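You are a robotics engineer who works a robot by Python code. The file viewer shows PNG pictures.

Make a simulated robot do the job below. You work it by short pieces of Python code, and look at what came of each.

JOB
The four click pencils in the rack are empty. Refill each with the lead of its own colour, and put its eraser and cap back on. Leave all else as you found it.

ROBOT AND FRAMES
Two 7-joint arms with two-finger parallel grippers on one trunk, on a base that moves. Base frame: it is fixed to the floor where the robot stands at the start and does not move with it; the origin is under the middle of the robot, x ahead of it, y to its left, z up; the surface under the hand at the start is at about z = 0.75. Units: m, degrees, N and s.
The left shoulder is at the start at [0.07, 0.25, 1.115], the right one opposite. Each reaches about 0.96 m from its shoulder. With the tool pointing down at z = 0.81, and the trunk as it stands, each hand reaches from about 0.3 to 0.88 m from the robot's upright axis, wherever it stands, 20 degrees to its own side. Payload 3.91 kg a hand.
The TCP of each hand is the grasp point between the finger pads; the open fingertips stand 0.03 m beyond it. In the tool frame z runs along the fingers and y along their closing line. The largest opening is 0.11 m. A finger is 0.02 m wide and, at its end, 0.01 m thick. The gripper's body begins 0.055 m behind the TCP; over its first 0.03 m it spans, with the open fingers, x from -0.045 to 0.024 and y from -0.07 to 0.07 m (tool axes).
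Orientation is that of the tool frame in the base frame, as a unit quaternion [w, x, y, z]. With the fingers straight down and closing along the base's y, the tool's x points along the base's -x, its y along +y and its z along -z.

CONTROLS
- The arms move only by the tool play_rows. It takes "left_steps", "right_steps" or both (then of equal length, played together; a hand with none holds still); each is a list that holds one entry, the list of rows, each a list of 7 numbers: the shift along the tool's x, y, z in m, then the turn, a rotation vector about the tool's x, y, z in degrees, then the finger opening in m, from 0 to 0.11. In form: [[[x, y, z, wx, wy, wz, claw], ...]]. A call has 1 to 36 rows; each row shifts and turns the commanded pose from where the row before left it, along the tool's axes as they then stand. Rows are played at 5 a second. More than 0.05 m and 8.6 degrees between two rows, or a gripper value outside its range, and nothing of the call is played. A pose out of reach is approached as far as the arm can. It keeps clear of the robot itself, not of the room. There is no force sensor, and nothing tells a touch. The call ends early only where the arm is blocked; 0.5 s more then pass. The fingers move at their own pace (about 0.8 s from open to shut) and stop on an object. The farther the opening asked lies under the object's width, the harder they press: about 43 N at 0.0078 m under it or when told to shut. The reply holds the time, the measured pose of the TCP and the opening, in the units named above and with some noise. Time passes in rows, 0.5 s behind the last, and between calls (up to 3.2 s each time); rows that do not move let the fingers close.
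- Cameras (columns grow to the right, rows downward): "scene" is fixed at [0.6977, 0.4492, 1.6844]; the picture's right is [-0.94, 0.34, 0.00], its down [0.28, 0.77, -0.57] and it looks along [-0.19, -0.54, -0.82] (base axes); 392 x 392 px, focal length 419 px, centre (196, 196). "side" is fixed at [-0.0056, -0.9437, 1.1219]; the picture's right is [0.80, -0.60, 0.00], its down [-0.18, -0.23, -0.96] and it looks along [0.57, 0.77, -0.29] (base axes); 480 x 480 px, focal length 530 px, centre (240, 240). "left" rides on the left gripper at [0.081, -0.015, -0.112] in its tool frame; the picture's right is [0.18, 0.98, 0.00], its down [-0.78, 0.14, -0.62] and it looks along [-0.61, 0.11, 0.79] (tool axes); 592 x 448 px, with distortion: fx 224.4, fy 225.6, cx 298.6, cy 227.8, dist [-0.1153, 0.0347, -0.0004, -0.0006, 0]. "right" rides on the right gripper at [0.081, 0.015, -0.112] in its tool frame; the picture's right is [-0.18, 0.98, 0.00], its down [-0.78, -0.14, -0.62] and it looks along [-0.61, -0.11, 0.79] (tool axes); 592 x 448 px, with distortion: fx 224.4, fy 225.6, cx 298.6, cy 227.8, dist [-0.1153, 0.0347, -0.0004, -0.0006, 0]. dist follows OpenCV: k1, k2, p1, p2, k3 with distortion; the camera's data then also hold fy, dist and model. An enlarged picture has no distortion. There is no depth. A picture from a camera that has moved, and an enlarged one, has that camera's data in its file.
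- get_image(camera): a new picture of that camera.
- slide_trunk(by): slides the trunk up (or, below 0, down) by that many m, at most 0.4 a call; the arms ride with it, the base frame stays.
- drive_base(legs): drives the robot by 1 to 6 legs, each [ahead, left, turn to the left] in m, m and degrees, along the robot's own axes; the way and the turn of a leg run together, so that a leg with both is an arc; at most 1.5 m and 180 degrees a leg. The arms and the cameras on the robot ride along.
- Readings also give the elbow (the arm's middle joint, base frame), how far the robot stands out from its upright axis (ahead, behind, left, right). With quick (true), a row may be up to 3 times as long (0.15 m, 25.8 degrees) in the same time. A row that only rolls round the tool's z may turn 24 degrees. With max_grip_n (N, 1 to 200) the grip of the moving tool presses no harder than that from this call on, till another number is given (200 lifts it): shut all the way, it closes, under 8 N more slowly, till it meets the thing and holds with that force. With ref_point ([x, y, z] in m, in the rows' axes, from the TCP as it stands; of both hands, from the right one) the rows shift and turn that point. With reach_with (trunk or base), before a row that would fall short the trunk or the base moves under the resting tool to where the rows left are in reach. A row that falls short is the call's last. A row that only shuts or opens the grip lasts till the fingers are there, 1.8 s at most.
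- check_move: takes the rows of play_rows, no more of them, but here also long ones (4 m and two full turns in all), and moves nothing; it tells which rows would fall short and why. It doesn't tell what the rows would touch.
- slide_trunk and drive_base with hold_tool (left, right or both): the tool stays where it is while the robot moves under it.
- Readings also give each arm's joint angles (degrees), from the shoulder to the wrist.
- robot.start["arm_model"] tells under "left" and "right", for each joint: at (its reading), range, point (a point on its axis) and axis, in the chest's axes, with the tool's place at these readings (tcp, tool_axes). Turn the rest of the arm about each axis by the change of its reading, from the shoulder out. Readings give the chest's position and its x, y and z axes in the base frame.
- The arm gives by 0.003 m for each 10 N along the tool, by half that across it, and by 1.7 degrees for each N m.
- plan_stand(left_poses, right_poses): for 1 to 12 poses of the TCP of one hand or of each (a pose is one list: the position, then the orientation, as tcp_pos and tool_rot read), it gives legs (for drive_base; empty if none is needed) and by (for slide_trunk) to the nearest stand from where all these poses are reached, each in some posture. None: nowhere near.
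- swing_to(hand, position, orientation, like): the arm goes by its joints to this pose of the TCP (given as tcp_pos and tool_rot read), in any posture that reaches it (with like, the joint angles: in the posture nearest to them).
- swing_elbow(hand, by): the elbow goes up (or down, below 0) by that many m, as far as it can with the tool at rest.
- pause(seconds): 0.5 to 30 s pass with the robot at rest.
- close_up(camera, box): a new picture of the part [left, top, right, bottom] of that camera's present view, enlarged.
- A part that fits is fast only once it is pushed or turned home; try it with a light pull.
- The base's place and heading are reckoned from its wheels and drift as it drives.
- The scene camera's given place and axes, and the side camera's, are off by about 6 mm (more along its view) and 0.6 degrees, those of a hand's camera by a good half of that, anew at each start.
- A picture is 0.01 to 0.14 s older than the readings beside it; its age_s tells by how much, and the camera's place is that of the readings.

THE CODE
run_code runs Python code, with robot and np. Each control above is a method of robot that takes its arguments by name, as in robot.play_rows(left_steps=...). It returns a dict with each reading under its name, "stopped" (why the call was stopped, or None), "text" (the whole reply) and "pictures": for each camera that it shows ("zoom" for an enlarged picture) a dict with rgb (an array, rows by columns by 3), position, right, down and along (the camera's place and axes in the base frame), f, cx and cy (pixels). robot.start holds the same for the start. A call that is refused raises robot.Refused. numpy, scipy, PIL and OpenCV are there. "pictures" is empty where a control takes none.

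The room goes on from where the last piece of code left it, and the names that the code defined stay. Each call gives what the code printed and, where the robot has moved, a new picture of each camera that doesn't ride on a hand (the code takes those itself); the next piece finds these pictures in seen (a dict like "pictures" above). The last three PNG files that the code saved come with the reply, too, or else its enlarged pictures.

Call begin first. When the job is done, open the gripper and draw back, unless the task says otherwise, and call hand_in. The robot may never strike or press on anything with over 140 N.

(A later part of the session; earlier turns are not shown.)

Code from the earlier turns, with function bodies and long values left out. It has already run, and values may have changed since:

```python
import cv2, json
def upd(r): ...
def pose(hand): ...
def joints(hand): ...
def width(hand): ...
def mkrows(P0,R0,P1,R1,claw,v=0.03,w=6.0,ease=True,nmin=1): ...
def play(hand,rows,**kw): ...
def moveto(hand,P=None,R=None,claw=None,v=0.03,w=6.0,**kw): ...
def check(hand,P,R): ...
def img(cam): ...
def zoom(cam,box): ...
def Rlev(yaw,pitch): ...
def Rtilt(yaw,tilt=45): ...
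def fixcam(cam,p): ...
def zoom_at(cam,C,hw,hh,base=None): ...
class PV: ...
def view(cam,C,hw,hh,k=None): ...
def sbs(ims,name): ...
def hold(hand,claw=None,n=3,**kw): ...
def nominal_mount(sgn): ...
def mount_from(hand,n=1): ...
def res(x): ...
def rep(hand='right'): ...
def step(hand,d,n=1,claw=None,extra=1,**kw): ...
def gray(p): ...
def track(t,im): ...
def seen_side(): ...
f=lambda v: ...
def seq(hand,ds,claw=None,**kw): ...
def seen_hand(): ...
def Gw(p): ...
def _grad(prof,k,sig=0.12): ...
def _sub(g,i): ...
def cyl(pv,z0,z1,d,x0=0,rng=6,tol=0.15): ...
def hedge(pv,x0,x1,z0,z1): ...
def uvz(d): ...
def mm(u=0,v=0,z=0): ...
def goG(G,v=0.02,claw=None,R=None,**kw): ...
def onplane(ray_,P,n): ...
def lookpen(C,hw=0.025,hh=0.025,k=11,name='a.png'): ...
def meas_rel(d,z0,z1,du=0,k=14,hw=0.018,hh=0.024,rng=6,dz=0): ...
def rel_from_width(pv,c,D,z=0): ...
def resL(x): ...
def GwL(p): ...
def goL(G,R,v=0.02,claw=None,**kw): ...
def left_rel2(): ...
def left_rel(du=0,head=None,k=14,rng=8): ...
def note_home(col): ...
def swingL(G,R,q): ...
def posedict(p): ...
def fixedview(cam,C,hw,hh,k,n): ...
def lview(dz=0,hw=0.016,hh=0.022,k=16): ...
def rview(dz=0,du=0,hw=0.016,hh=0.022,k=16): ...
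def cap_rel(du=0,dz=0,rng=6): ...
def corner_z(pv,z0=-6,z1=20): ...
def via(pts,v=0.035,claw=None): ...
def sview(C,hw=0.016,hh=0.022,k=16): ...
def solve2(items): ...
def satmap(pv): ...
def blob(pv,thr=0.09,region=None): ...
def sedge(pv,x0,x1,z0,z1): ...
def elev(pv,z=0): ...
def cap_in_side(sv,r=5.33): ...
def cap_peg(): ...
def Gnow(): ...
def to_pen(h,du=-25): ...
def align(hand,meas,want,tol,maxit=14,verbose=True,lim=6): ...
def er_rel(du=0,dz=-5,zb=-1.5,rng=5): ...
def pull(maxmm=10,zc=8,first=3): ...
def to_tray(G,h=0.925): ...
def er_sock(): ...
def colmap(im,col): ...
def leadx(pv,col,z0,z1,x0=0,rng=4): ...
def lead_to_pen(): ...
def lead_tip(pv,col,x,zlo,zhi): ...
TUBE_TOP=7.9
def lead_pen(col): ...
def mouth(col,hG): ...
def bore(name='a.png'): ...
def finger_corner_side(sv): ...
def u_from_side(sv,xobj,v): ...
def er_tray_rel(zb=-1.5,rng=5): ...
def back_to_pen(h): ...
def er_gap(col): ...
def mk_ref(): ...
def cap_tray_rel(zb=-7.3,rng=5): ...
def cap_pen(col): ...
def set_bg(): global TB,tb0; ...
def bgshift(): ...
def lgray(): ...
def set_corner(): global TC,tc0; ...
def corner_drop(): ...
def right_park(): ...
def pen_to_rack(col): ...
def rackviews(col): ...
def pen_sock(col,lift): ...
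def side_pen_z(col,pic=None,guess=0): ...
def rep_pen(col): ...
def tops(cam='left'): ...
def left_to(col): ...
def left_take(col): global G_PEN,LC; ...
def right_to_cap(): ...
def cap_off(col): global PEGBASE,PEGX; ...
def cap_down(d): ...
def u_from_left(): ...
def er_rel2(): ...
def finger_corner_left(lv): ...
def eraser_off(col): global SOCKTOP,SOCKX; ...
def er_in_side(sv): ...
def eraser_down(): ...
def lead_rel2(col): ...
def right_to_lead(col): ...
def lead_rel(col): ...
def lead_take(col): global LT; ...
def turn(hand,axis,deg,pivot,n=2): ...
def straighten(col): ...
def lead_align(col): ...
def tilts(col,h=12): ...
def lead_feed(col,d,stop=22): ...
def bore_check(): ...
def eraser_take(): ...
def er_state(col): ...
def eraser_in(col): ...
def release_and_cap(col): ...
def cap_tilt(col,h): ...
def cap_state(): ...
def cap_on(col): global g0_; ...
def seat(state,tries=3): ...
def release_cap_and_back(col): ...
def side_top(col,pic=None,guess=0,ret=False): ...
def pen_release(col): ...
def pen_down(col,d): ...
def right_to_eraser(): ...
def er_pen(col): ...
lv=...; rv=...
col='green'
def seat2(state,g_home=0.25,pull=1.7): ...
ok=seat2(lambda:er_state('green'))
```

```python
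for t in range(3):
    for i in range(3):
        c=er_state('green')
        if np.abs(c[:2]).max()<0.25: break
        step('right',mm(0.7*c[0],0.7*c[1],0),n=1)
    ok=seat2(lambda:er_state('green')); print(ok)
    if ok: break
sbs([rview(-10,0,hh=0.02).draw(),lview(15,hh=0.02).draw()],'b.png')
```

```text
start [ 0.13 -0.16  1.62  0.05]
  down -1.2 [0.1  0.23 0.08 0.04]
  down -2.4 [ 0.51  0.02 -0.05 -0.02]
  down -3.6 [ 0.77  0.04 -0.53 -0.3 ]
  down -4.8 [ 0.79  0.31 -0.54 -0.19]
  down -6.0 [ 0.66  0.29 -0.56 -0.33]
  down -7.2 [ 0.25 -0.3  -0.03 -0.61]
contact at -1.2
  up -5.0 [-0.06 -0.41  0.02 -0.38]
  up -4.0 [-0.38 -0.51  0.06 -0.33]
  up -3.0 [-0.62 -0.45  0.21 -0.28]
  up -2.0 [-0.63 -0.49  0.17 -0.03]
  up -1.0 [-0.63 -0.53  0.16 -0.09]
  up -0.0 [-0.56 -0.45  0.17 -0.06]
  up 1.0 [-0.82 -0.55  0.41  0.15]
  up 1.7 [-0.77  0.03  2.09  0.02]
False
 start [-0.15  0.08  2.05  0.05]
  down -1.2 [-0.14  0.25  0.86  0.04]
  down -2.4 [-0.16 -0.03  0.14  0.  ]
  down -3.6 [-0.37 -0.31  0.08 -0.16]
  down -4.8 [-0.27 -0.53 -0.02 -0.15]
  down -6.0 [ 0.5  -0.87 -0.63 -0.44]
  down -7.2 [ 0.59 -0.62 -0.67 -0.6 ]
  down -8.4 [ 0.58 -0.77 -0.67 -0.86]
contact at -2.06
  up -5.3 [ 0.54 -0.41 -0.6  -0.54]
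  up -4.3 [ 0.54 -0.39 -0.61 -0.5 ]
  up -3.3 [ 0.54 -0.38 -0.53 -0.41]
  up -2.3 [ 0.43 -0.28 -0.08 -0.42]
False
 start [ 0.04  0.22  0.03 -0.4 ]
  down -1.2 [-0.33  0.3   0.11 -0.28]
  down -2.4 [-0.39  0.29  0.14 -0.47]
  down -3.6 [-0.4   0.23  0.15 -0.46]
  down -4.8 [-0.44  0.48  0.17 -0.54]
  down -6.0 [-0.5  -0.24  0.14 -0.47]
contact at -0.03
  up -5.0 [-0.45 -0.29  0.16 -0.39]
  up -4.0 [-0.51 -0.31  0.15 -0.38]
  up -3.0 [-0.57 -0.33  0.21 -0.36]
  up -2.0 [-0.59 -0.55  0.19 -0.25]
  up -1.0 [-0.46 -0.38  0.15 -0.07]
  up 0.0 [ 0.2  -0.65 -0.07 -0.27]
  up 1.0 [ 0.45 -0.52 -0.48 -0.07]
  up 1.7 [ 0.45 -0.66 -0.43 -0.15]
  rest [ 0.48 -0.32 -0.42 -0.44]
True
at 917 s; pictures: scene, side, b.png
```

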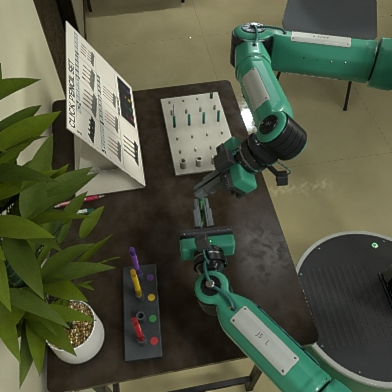

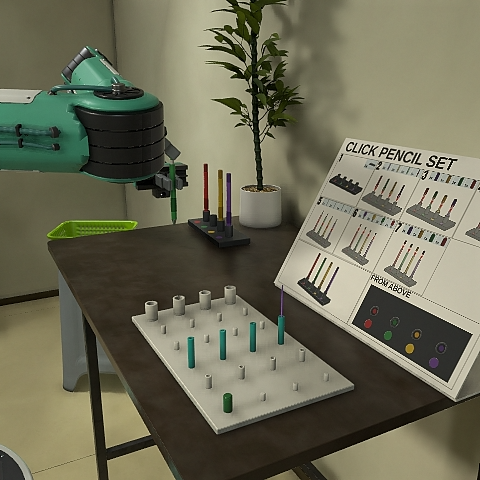

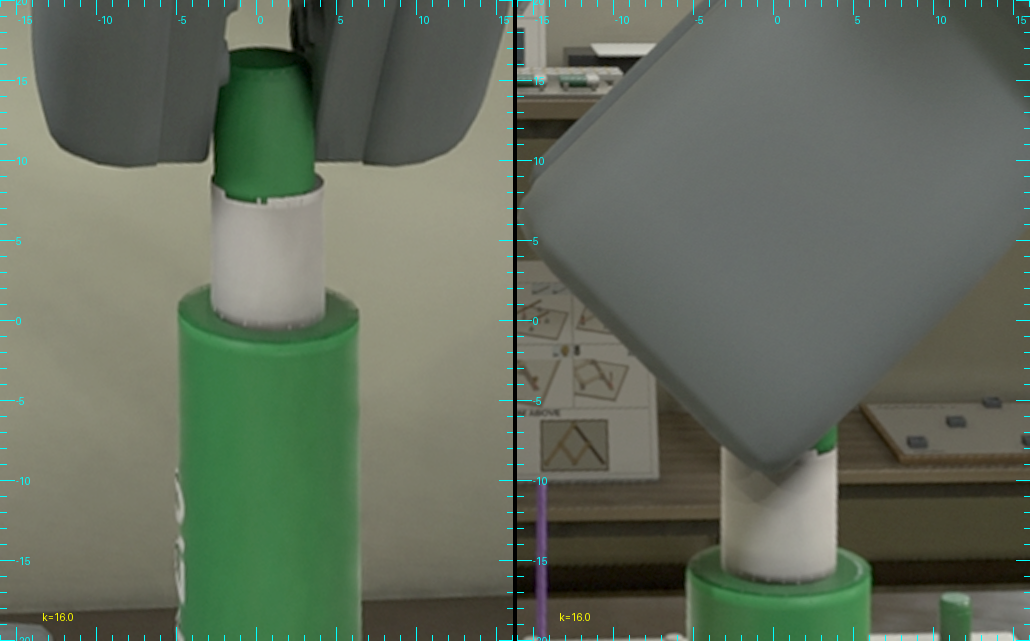

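```python
def lift_free(state,g=1.2):
    for i in range(12):
        c=state()
        if c[2]>0.7: break
        step('right',mm(0,0,1.2),n=1)
    return c
def centre_free(state,ref,tol=0.17,n=8):
    for i in range(n):
        c=state(); e=c[:2]-ref
        if np.abs(e).max()<tol and c[2]>0.4: break
        step('right',mm(0.7*e[0],0.7*e[1],0.5*(1.3-c[2]) if abs(c[2]-1.3)>0.6 else 0),n=1)
    return state()
def press_once(state,over=5.5,ref=np.array([0.1,-0.07]),bias=np.zeros(2)):
    lift_free(state); c0=centre_free(state,ref+bias); print('free',c0)
    step('right',mm(0,0,-(c0[2]+over)),n=5); c=state(); print('pressed',c)
    return c0,c
st=lambda:er_state('green')
c0,c=press_once(st)
sbs([rview(-10,0,hh=0.02).draw(),lview(15,hh=0.02).draw()],'b.png')
```

```text
free [ 0.68 -0.26  0.74  0.06]
pressed [ 0.89  0.05 -0.62 -0.48]
at 925 s; pictures: scene, side, b.png
```

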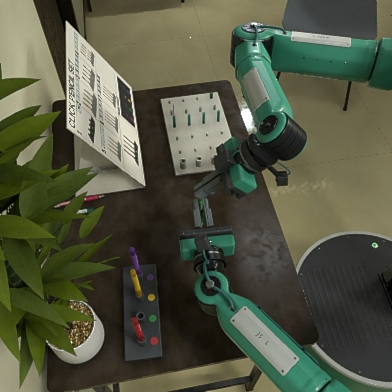

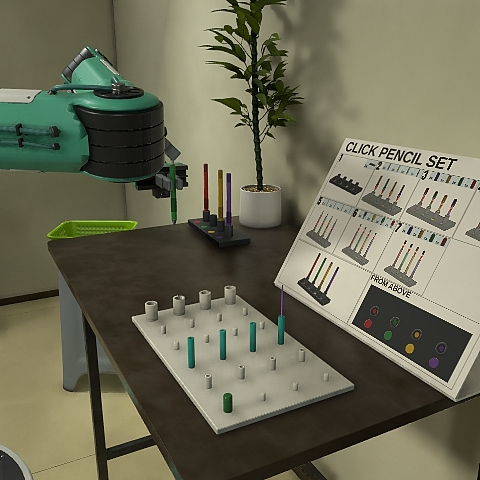

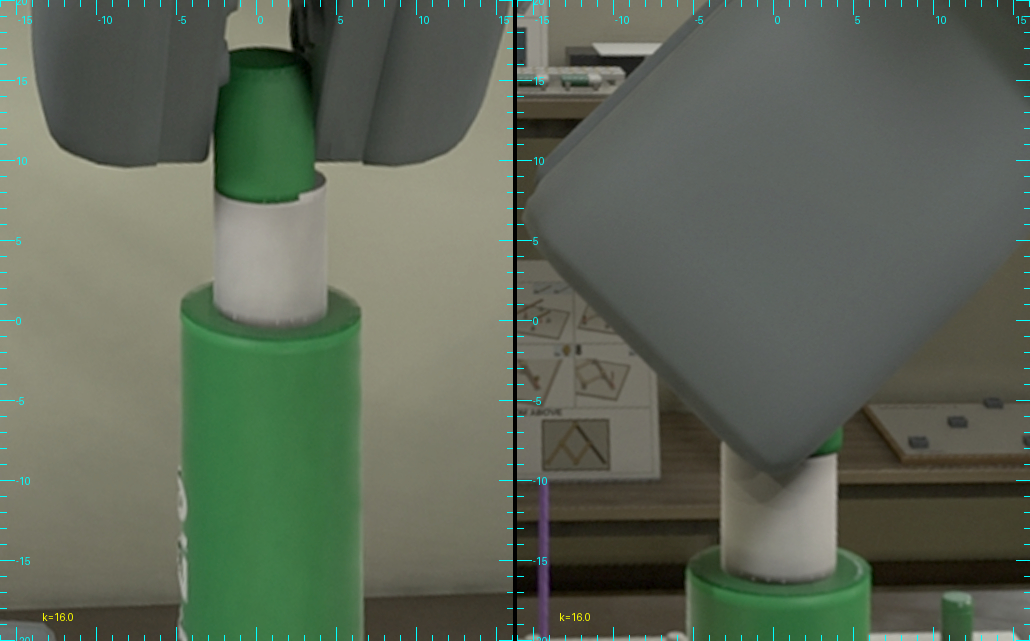

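```python
def seat3(state,ref=np.array([0.1,-0.07]),gh=0.07,over=4.8,tol=0.2,N=25):
    c=lift_free(state); print('free',c); touch=False
    for i in range(N):
        e=c[:2]-ref
        if c[2]>gh+0.3:
            dz=-(c[2]-gh+0.5) if np.abs(e).max()<0.45 else -0.6*(c[2]-0.9)
            step('right',mm(0.55*e[0],0.55*e[1],dz),n=1); c=state(); print(i,' move',c)
        elif np.abs(e).max()<tol:
            step('right',mm(0,0,-over),n=3); c=state(); print(i,' PRESS',c); e=c[:2]-ref
            if np.abs(e).max()<0.1 and abs(c[2]-gh)<0.1: return True,c
            step('right',mm(0,0,over+1.0),n=3); c=state(); print(i,' back',c)
            if np.abs(c[:2]-ref).max()<0.1 and abs(c[2]-gh)<0.1: return 'pulling',c
        else:
            step('right',mm(0.55*e[0],0.55*e[1],1.1),n=1); c=state(); print(i,' lift',c)
    return False,c
r,c=seat3(st); print(r)
sbs([rview(-10,0,hh=0.02).draw(),lview(15,hh=0.02).draw()],'b.png')
```

```text
free [ 0.08 -0.74  0.8   0.13]
0  move [ 0.13 -0.8   1.    0.11]
1  move [ 0.13 -0.81  1.07  0.1 ]
2  move [ 0.13 -0.8   1.05  0.1 ]
3  move [ 0.29  0.38  0.29 -0.02]
4  lift [0.09 0.15 1.65 0.03]
5  move [-0.   -0.22  0.07  0.02]
6  PRESS [-0.19 -0.27  0.   -0.42]
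6  back [0.31 0.61 0.02 0.1 ]
7  lift [ 0.11  0.48  1.35 -0.02]
8  move [ 0.18  0.52  1.76 -0.03]
9  move [-0.53  0.24  1.34 -0.05]
10  move [-0.53  0.22  1.07 -0.01]
11  move [ 0.19 -0.15  0.65  0.04]
12  move [ 0.09 -0.66  0.01  0.03]
13  lift [ 0.76 -0.69  0.29  0.13]
14  lift [ 0.   -0.15  2.08  0.04]
15  move [-0.1  -0.58  0.07  0.05]
16  lift [-0.16 -0.64  0.71  0.11]
17  move [-0.1   0.07  0.77  0.04]
18  move [-0.1   0.08  0.76  0.05]
19  move [ 0.61 -0.31 -0.18  0.04]
20  lift [ 0.67 -0.35 -0.21  0.03]
21  lift [-0.22 -0.52  0.79  0.08]
22  move [-0.25 -0.11  1.04  0.05]
23  move [-0.15  0.25  0.18 -0.01]
24  lift [-0.08  0.34  0.94 -0.02]
False
at 942 s; pictures: scene, side, b.png
```

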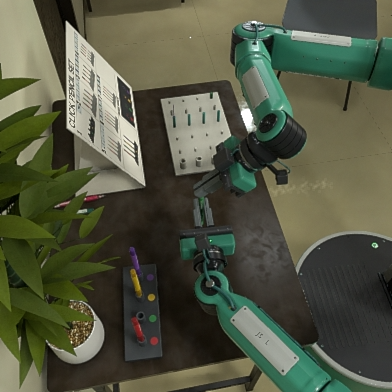

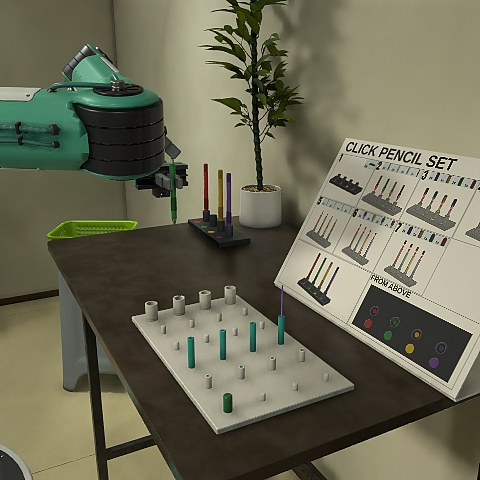

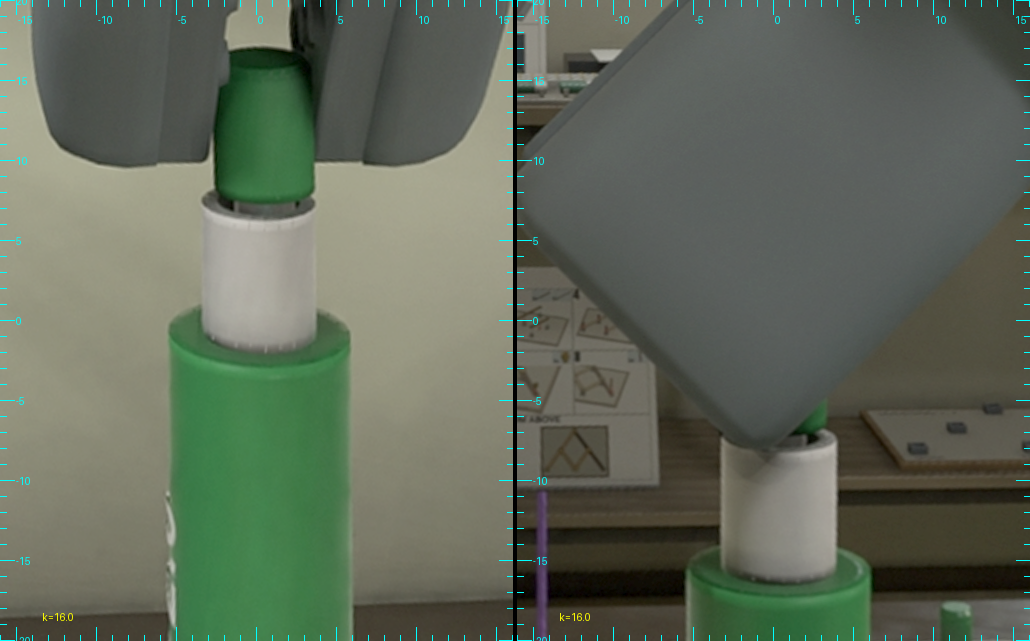

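```python
step('right',mm(0,0,12),n=8)
d,(rv,lv,*info)=er_pen('green'); print(d,info)
sbs([rv.draw(),lv.draw()],'a.png')
```

```text
[  0.4013   0.1824 -12.1789] [(np.float64(1.0625), np.float64(3.875), (np.float64(0.7139104607337465), np.float64(3.8864108730701634), np.float64(135.41989571967798)), np.float64(4.6875), np.float64(0.3277928659048577)), (np.float64(0.2735616362586164), np.float64(7.111931688848729), np.float64(165.0498395601608)), np.float64(0.5016494001348839)]
at 944 s; pictures: scene, side, a.png
```

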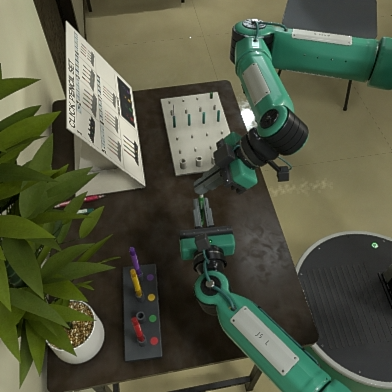

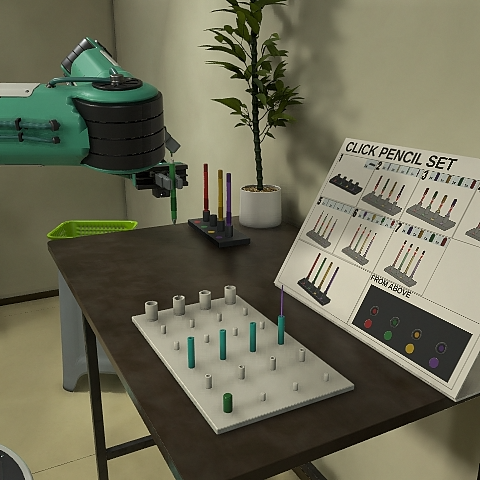

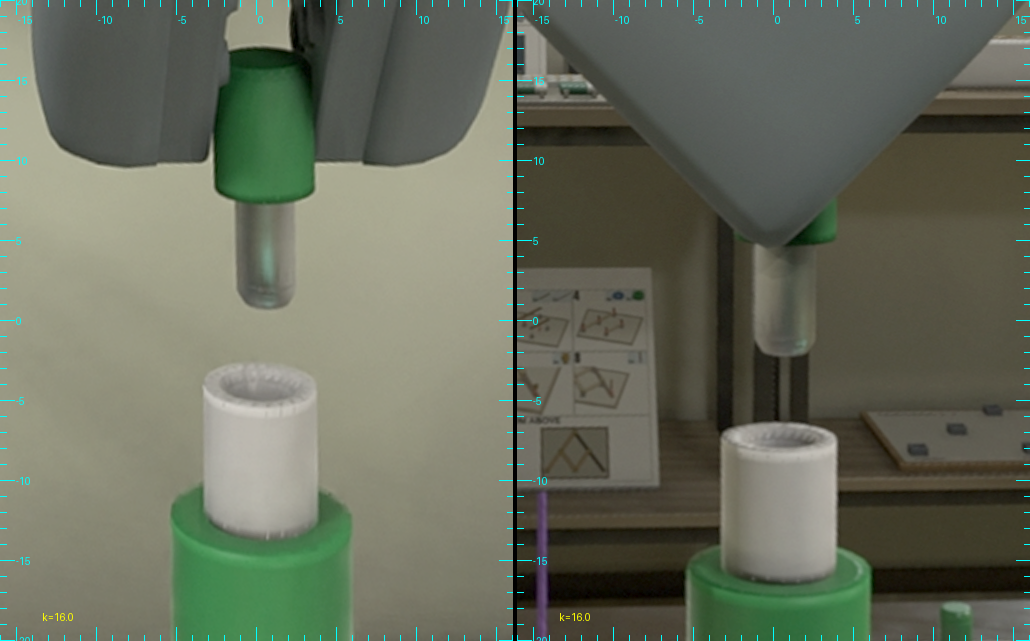

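```python
col='green'
ok,d,(rv,lv,*info)=align('right',lambda:er_pen(col),(0,0,-9.4),(0.55,0.5,1.0)); assert ok
step('right',mm(0.4*d[0],0.4*d[1],d[2]+3.8),n=6)
c=st(); print(c)
for i in range(9):
    lat=np.clip(c[:2]-[0.1,-0.07],-0.6,0.6)*(c[2]>0.3)
    step('right',mm(0.4*lat[0],0.4*lat[1],-1.2),n=1); c=st(); print('  down',c)
    if c[3]<-0.55: break
sbs([rview(-10,0,hh=0.02).draw(),lview(15,hh=0.02).draw()],'b.png')
```

```text
0 [  0.4    0.18 -12.18]
1 [ 0.32  0.32 -9.73]
[-0.01 -0.16  5.91  0.04]
  down [0.   0.28 4.98 0.03]
  down [-0.34  0.29  3.97 -0.11]
  down [0.4  0.21 2.3  0.04]
  down [ 0.5  -0.14 -0.04  0.05]
  down [ 0.37 -0.21 -0.01  0.01]
  down [ 0.13 -0.07  0.06 -0.18]
  down [ 0.13 -0.07  0.07 -0.18]
  down [ 0.13 -0.08  0.08 -0.42]
  down [ 0.12 -0.08  0.07 -0.73]
at 952 s; pictures: scene, side, b.png
```

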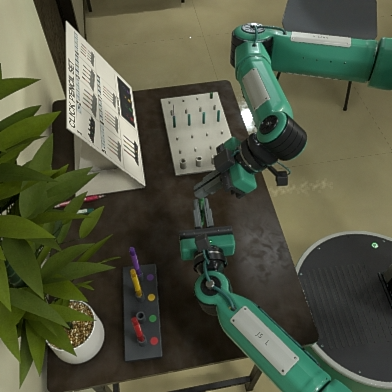

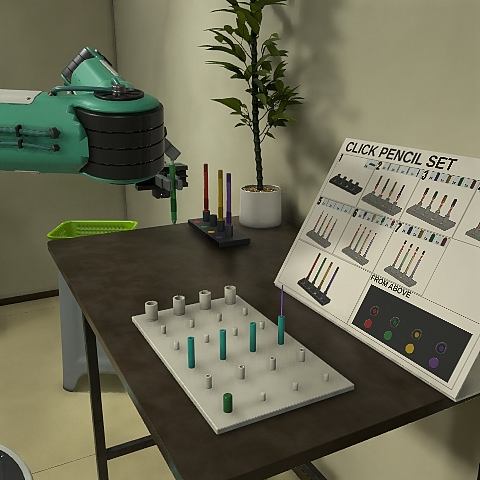

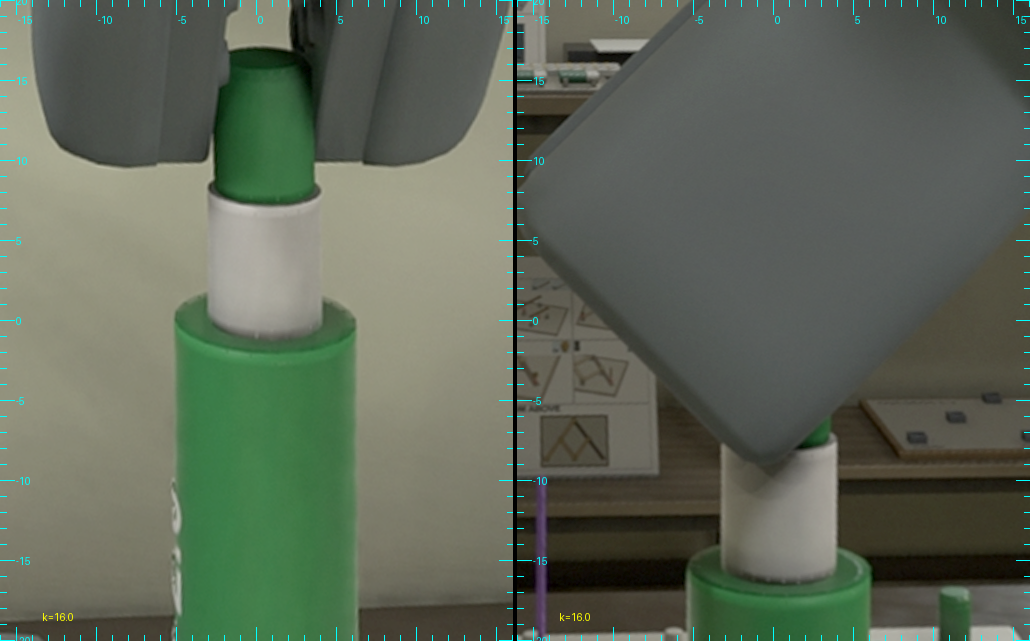

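```python
for s in (2,2,2,1):
    step('right',mm(0,0,s),n=2); print(st())
step('right',mm(0,0,-1.5),n=2); print('rest',st())
```

```text
[ 0.12 -0.08  0.1  -0.23]
[ 0.12 -0.07  0.06 -0.04]
[ 0.1  -0.07  0.07  0.16]
[ 0.1  -0.07  0.1   0.18]
rest [ 0.16 -0.08  0.06  0.09]
at 956 s; pictures: scene, side, 2960_zoom.png, 2961_zoom.png, 2962_zoom.png
```

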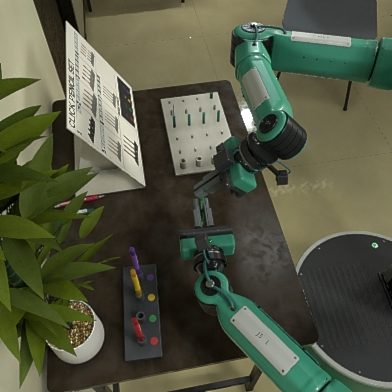

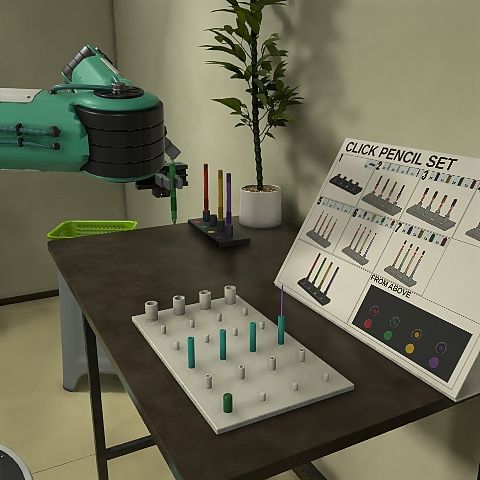

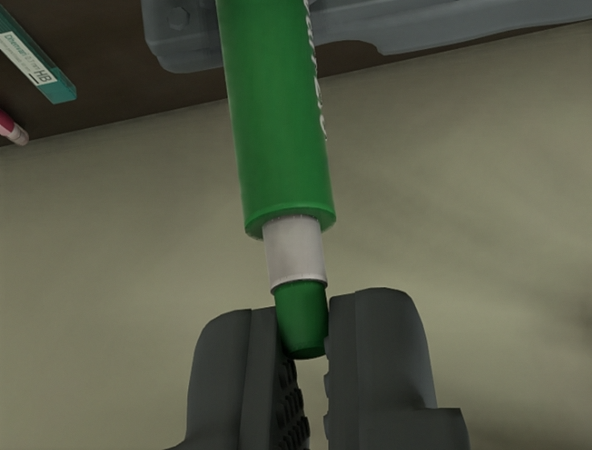

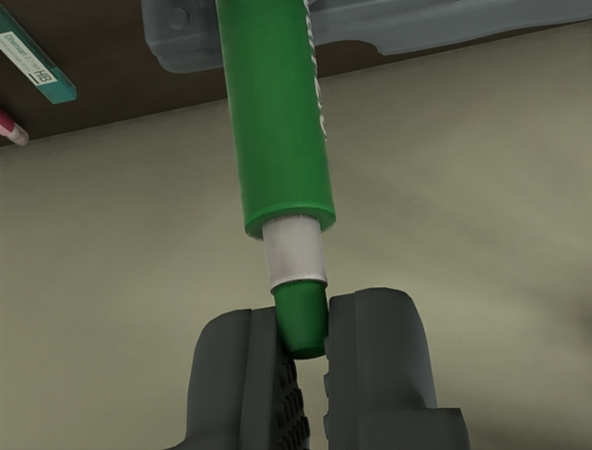

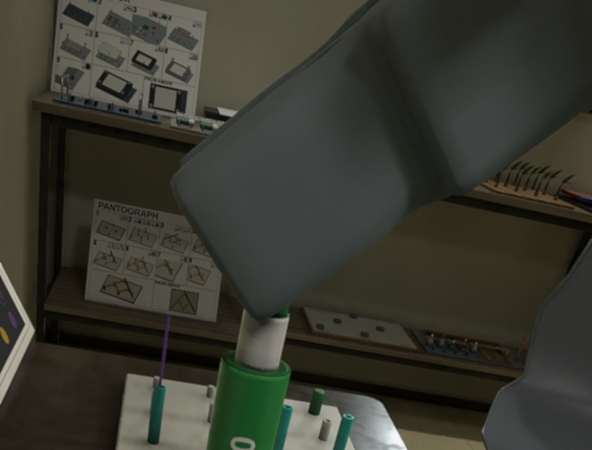

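```python
release_and_cap('green')
```

```text
eraser top 4.414177042419386 barrel rim -12.748094842307587
G [ 0.2941 -0.5196  0.9272] err [-1.  -1.8  2.2] deg [ 0.1   0.02 -0.14] [  70.5  104.4  -72.3  118.3 -102.2   43.5 -157.7] w 0.0279
G [ 0.2979 -0.5175  0.7903] err [ 2.2  1.2 -1.9] deg [-0.39 -0.04  0.41] [  66.6   98.8  -90.2  114.7 -126.    26.5 -141.4] w 0.0279
G [ 0.2967 -0.5194  0.7731] err [ 1.4 -1.   1.9] deg [ 0.41 -0.02 -0.  ] [  65.6   98.2  -92.1  113.6 -129.2   24.1 -138. ] w 0.0279
[ -1.4424   2.0281 -12.4562]
0 [-1.32 -0.17 -7.86]
width 0.01
G [ 0.2958 -0.5166  0.9229] err [ 0.4 -0.6 -2.1] deg [-0.05  0.03 -0.07] [  70.7  104.2  -72.6  118.4 -102.5   43.6 -157.3] w 0.01
G [ 0.5078 -0.0615  1.0057] err [ 0.7 -1.3  4.6] deg [-0.09 -0.33 -0.07] [  88.9   29.6  -72.7  115.9 -129.6   99.1 -102.7] w 0.01
G [ 0.5138 -0.032   0.9901] err [-0.1 -1.3 -1. ] deg [ 0.18  0.37 -0.24] [  88.2   25.5  -74.6  114.  -131.2   99.5 -100.3] w 0.01
[ -0.8333   3.9559 -21.8135] [np.float64(9.375), np.float64(-0.8544912014444037), np.float64(0.28339303698883356), (np.float64(-3.5626959443544806), np.float64(11.178789877035946), np.float64(175.49876244798472)), np.float64(0.3092186318573198)]
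at 984 s; pictures: scene, side, a.png, b.png
```

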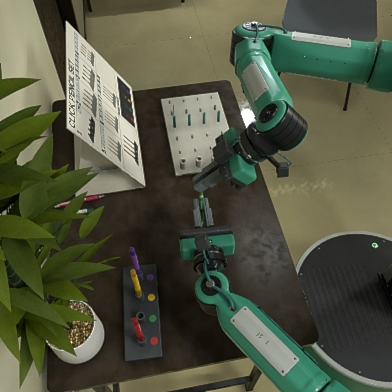

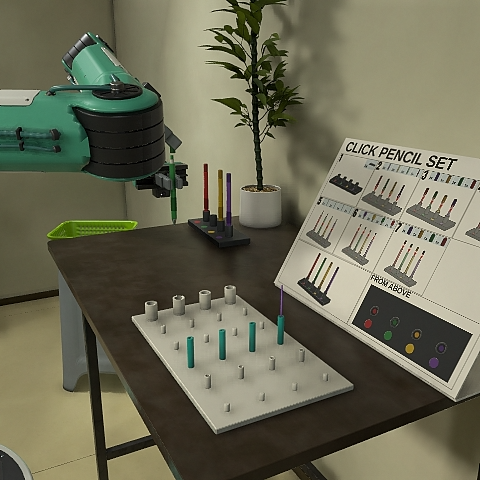

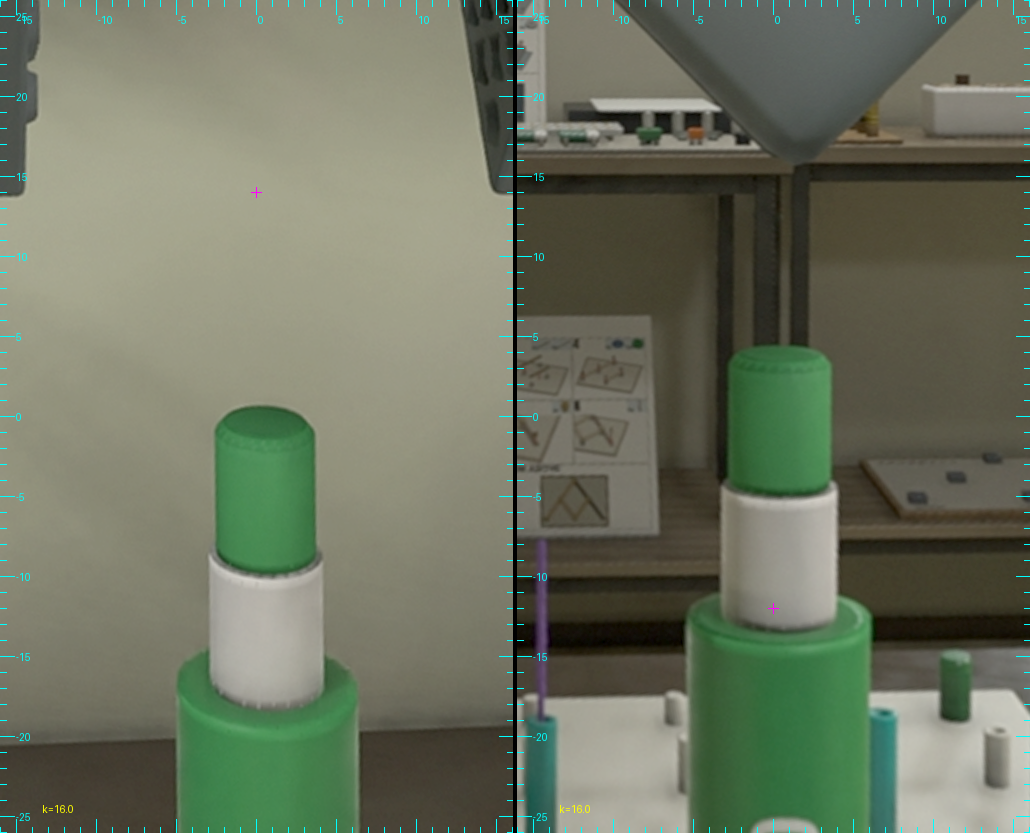

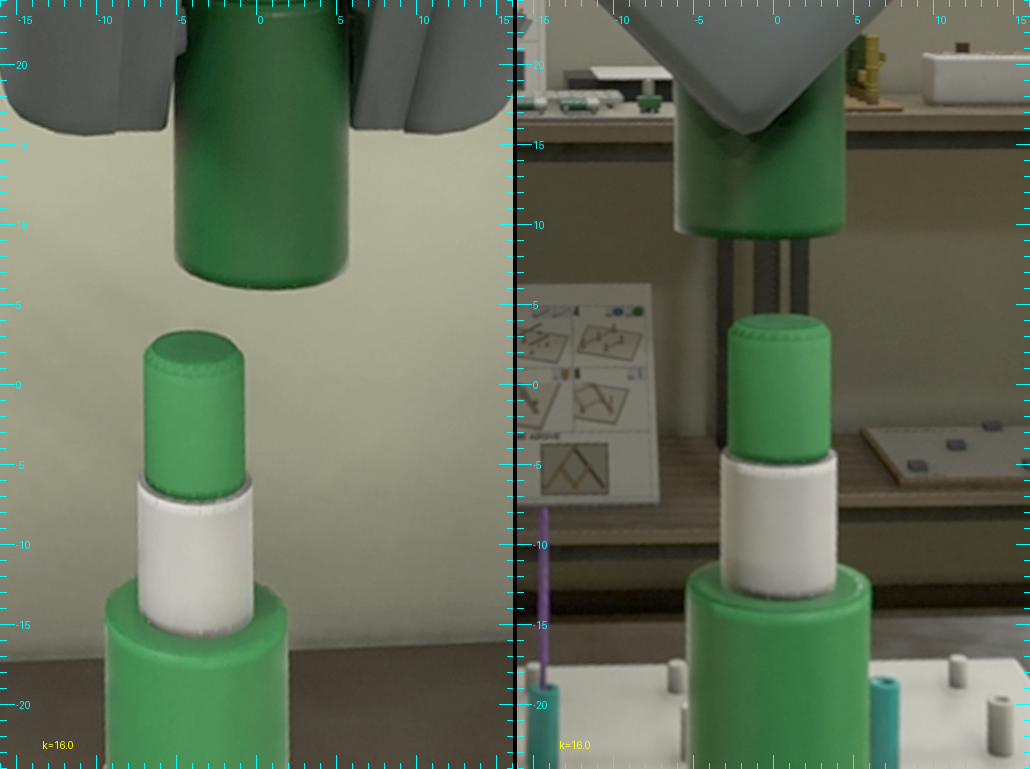

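```python
seat_old=seat
def seat(state,tries=1):
    c=state(); print(' start',c); hist=[c]; z=0; zs=[0]
    for i in range(16):
        free=(i==0) or (hist[-2][2]-c[2]>0.45) or c[2]>1.0
        lat=np.clip(np.nan_to_num(c[:2]),-0.6,0.6)*(0.4 if free else 0.2)
        step('right',mm(lat[0],lat[1],-1.2),n=1); z-=1.2; c=state(); hist.append(c); zs.append(z); print('  down',round(z,1),c)
        if c[3]<-0.62: break
    H=np.array(hist); gmin=c[2]
    k=next(i for i in range(len(H)) if H[i,2]<gmin+0.3); zc=zs[k]+(0.4 if k>0 else 0)
    print('contact at',zc)
    ups=[c]
    while z<zc+1.2-0.05:
        s=min(1.5,zc+1.2-z); step('right',mm(0,0,s),n=1); z+=s; c=state(); ups.append(c); print('  up',round(z-zc,1),c)
        if c[2]>gmin+0.5: print(' not caught'); return False
        if c[3]>0.14: break
    Uu=np.array(ups); sp=np.ptp(Uu[:,:3],axis=0); print('spread',sp.round(2))
    step('right',mm(0,0,-1.5),n=2); print('  rest',state())
    return bool(sp[:2].max()<0.2 and sp[2]<0.3)
print(cap_on('green'))
```

```text
tilt -0.31 [ -0.83   3.96 -21.81]
0 [  0.24  -0.84 -20.66]
1 [ -0.18  -0.54 -18.65]
[ -0.3882  -0.295  -10.3031]
[-0.2997  0.1375 -4.8829]
 start [-0.29  0.13  5.71  0.  ]
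  down -1.2 [ 0.36 -0.34  4.27  0.03]
  down -2.4 [ 0.17 -0.53  2.48  0.1 ]
  down -3.6 [ 0.17 -0.53  1.28  0.02]
  down -4.8 [-0.51  0.07  0.51 -0.02]
  down -6.0 [-0.47  0.03 -0.24 -0.22]
  down -7.2 [-0.22 -0.03 -0.33 -0.16]
  down -8.4 [-0.02 -0.07 -0.45 -0.38]
  down -9.6 [ 0.02 -0.04 -0.52 -0.56]
  down -10.8 [ 0.12 -0.04 -0.49 -0.74]
contact at -5.6
  up -3.7 [ 0.27 -0.06 -0.41 -0.43]
  up -2.2 [ 0.08 -0.05 -0.28 -0.17]
  up -0.7 [-0.01 -0.05 -0.13 -0.17]
  up 0.8 [-0.01 -0.05 -0.11 -0.09]
  up 1.2 [-0.01 -0.06 -0.08  0.11]
spread [0.28 0.02 0.41]
  rest [-0.01 -0.06 -0.11 -0.06]
False
at 998 s; pictures: scene, side, a.png, b.png
```

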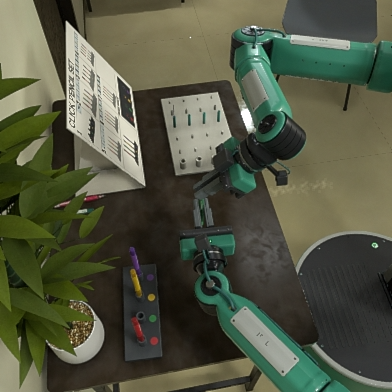

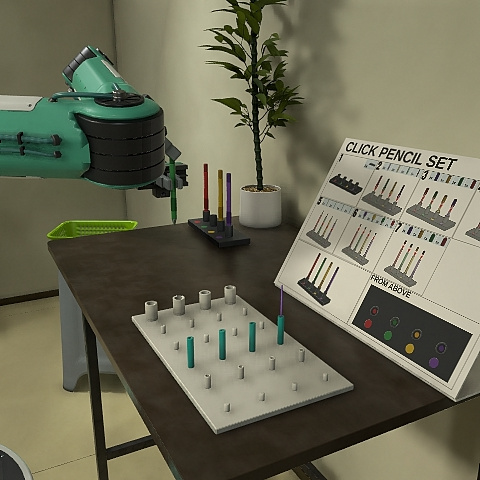

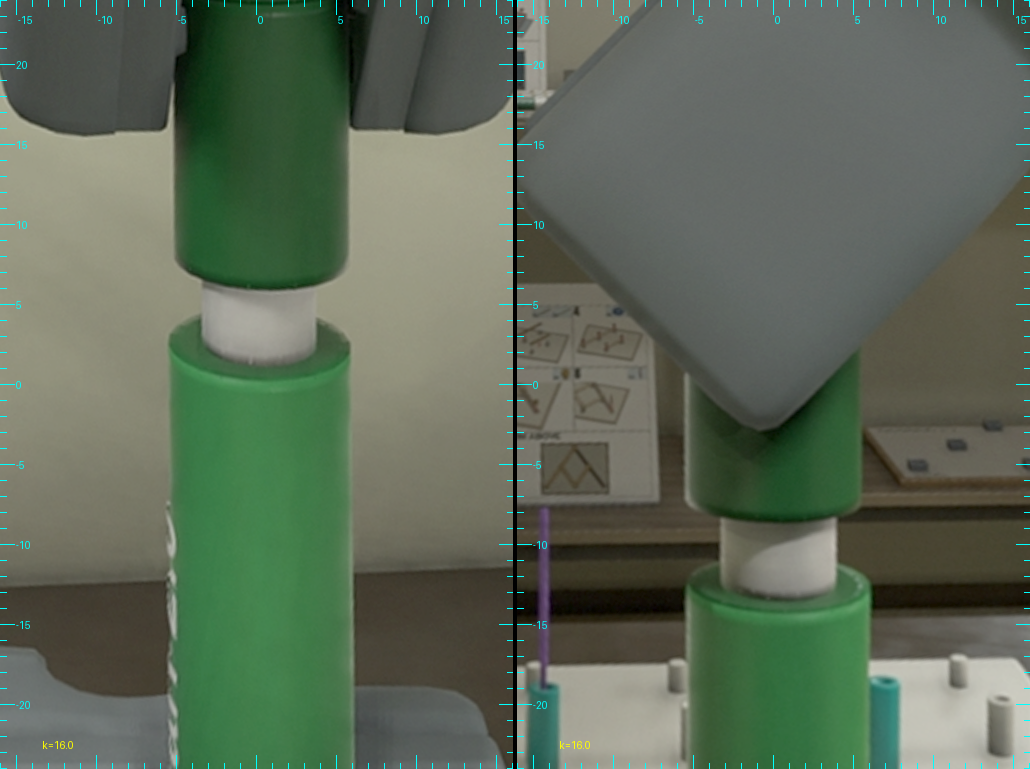

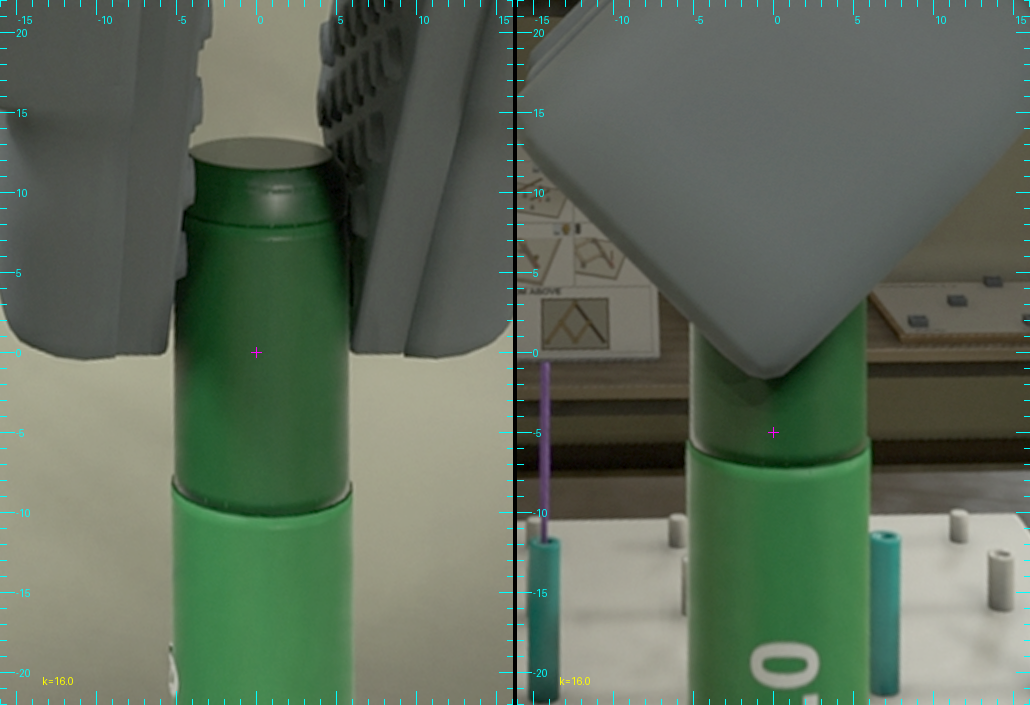

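```python
for s in (-2,-2,2,2,1.2,1.0):
    step('right',mm(0,0,s),n=2); print(s,cap_state())
step('right',mm(0,0,-2),n=2); print('rest',cap_state())
```

```text
-2 [-0.   -0.07 -0.16 -0.13]
-2 [-0.06 -0.06 -0.16 -0.47]
2 [ 0.   -0.07 -0.16 -0.24]
2 [-0.   -0.08 -0.14  0.15]
1.2 [-0.01 -0.07 -0.12  0.07]
1.0 [-0.   -0.08 -0.1   0.26]
rest [-0.01 -0.08 -0.11  0.22]
at 1004 s; pictures: scene, side, 3120_zoom.png, 3121_zoom.png, 3122_zoom.png
```

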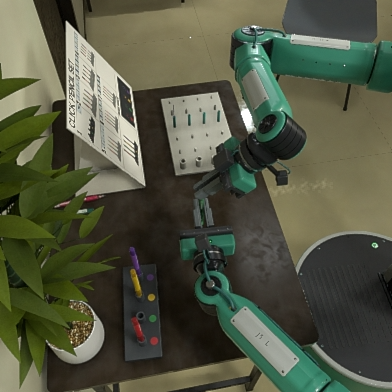

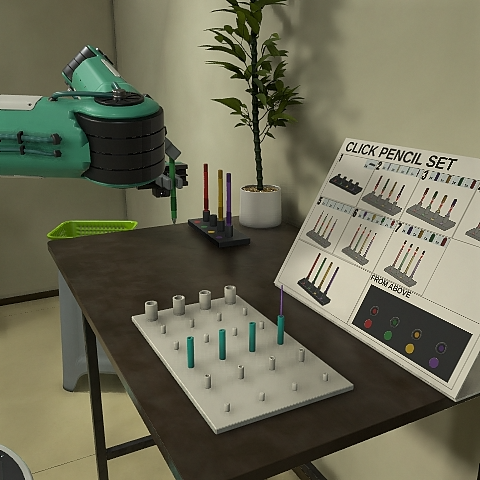

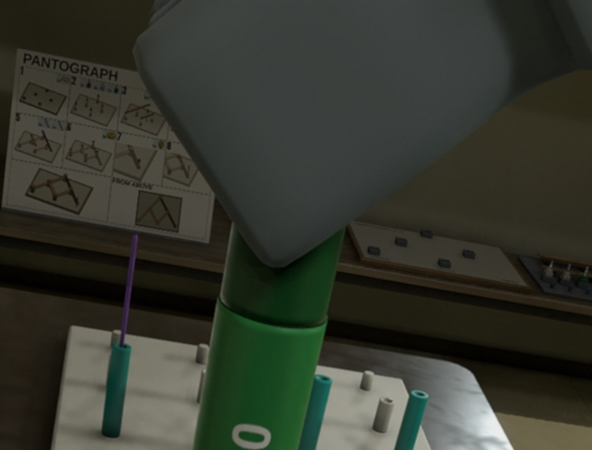

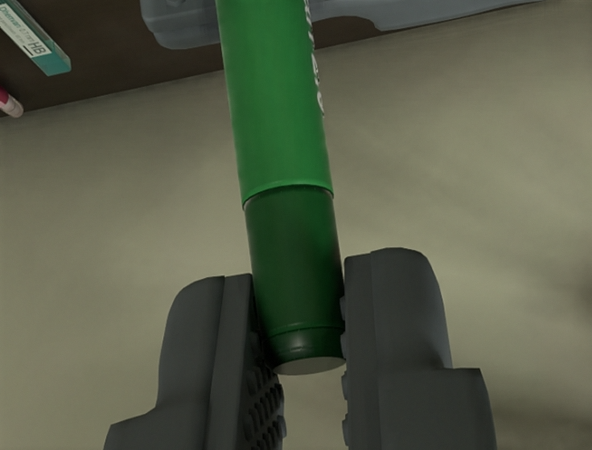

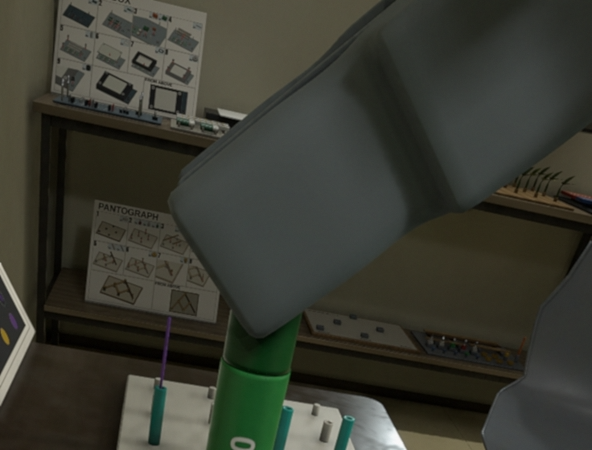

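```python
step('right',mm(0,0,-1),n=1); print(cap_state())
d=release_cap_and_back('green'); print(d)
```

```text
[-0.   -0.08 -0.14  0.12]
cap top 12.962045623606127 seam -10.25489887729644
G [ 0.4236 -0.2108  0.9731] err [ 3.7  0.1 -1.9] deg [0.55 0.11 0.3 ] [  84.5   59.1  -72.6  131.9 -126.2   86.1 -109.5] w 0.0297
left [0.5602 0.1706 0.9346] [ 0.09  0.07 -0.07] [ 70.1  46.  -92.6 127.  -22.1 -81.8 -85. ] [0.369, 0.5836, 0.9728] 0.0098
left at [0.635  0.1353 0.8992] err mm [ 1.7 -0.6  0.6] deg [ 0.09  0.07 -0.07] w 0.0098
  joints [ 69.8  38.6 -92.  108.4 -22.9 -71.2 -80.9] elbow [0.3905, 0.5414, 0.965]
left at [0.6913 0.1234 0.8931] err mm [-0.5  1.  -1.5] deg [ 0.09  0.07 -0.07] w 0.0098
  joints [ 70.5  34.9 -90.7  97.4 -22.5 -63.9 -79.3] elbow [0.3995, 0.5153, 0.9644]
in hand [-1.505  -0.4103 38.0678]
[ 0.1966 -1.5339  0.    ] [[-1.71 10.69 -0.99 18.92]
 [-1.45 10.88 -0.25 18.9 ]]
[ 0.1966 -1.5339  0.    ]
at 1017 s; pictures: scene, side, a.png, b.png
```

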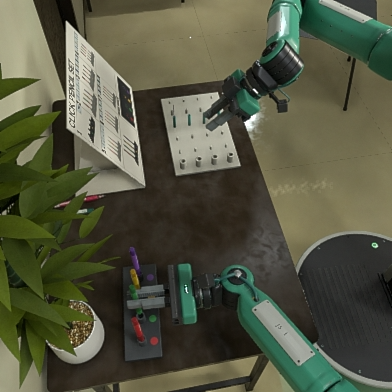

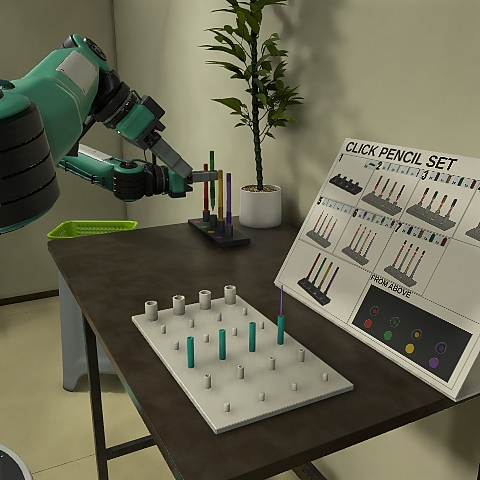

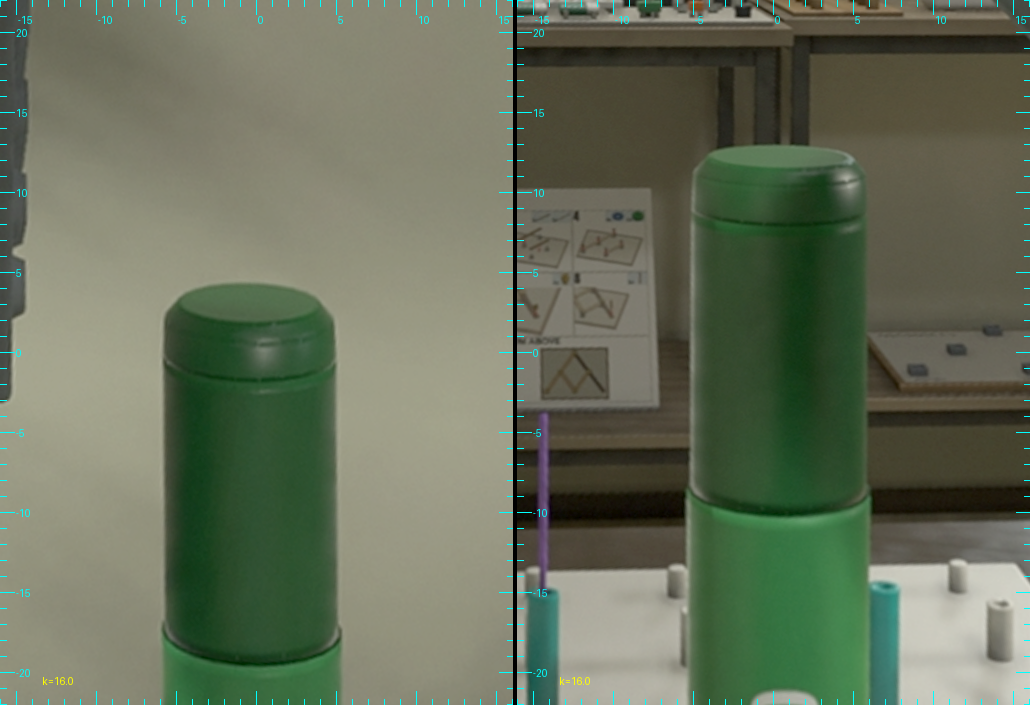

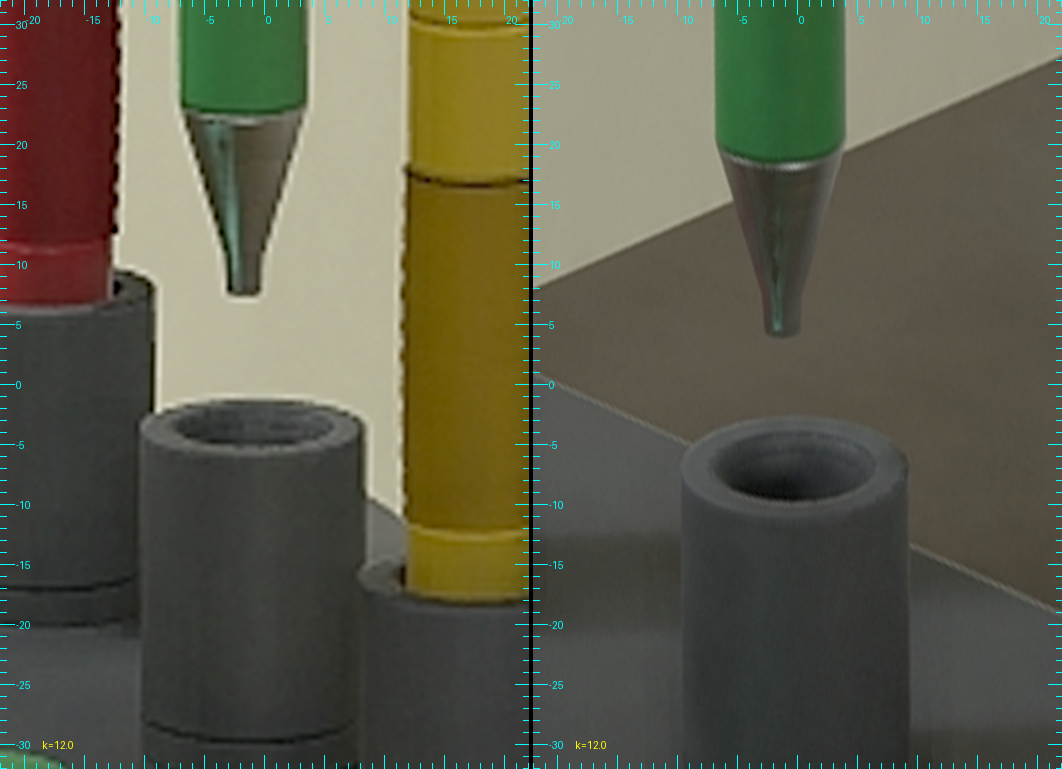

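```python
print(pen_down('green',d)); print(tops('side'))
```

```text
home 1.0279281490262704 -0.5899036779362543 lift 37.770179364211906
0 [0.72 1.63 0.  ]
1 [1.7  0.67 0.  ]
2 [-0.6  -0.24  0.  ]
[[-0.51 10.52 -0.99 18.93]
 [ 0.   10.52 -0.26 18.9 ]]
7.021148463680546 -0.5364063016516205
  dz 1.59 dx -0.02
  dz -0.26 dx -0.02
  dz -0.18 dx -0.09
  dz 1.33 dx -0.23
  dz 0.04 dx 0.76
  dz 0.03 dx 0.15
None
{'red': (np.float64(-4.09), np.float64(-4.4), 'tilt deg', np.float64(0.34)), 'green': (np.float64(-4.22), np.float64(-4.38), 'tilt deg', np.float64(0.18)), 'yellow': (np.float64(-4.32), np.float64(-4.36), 'tilt deg', np.float64(0.05)), 'purple': (np.float64(-4.01), np.float64(-4.16), 'tilt deg', np.float64(0.17))}
at 1029 s; pictures: scene, side, a.png
```

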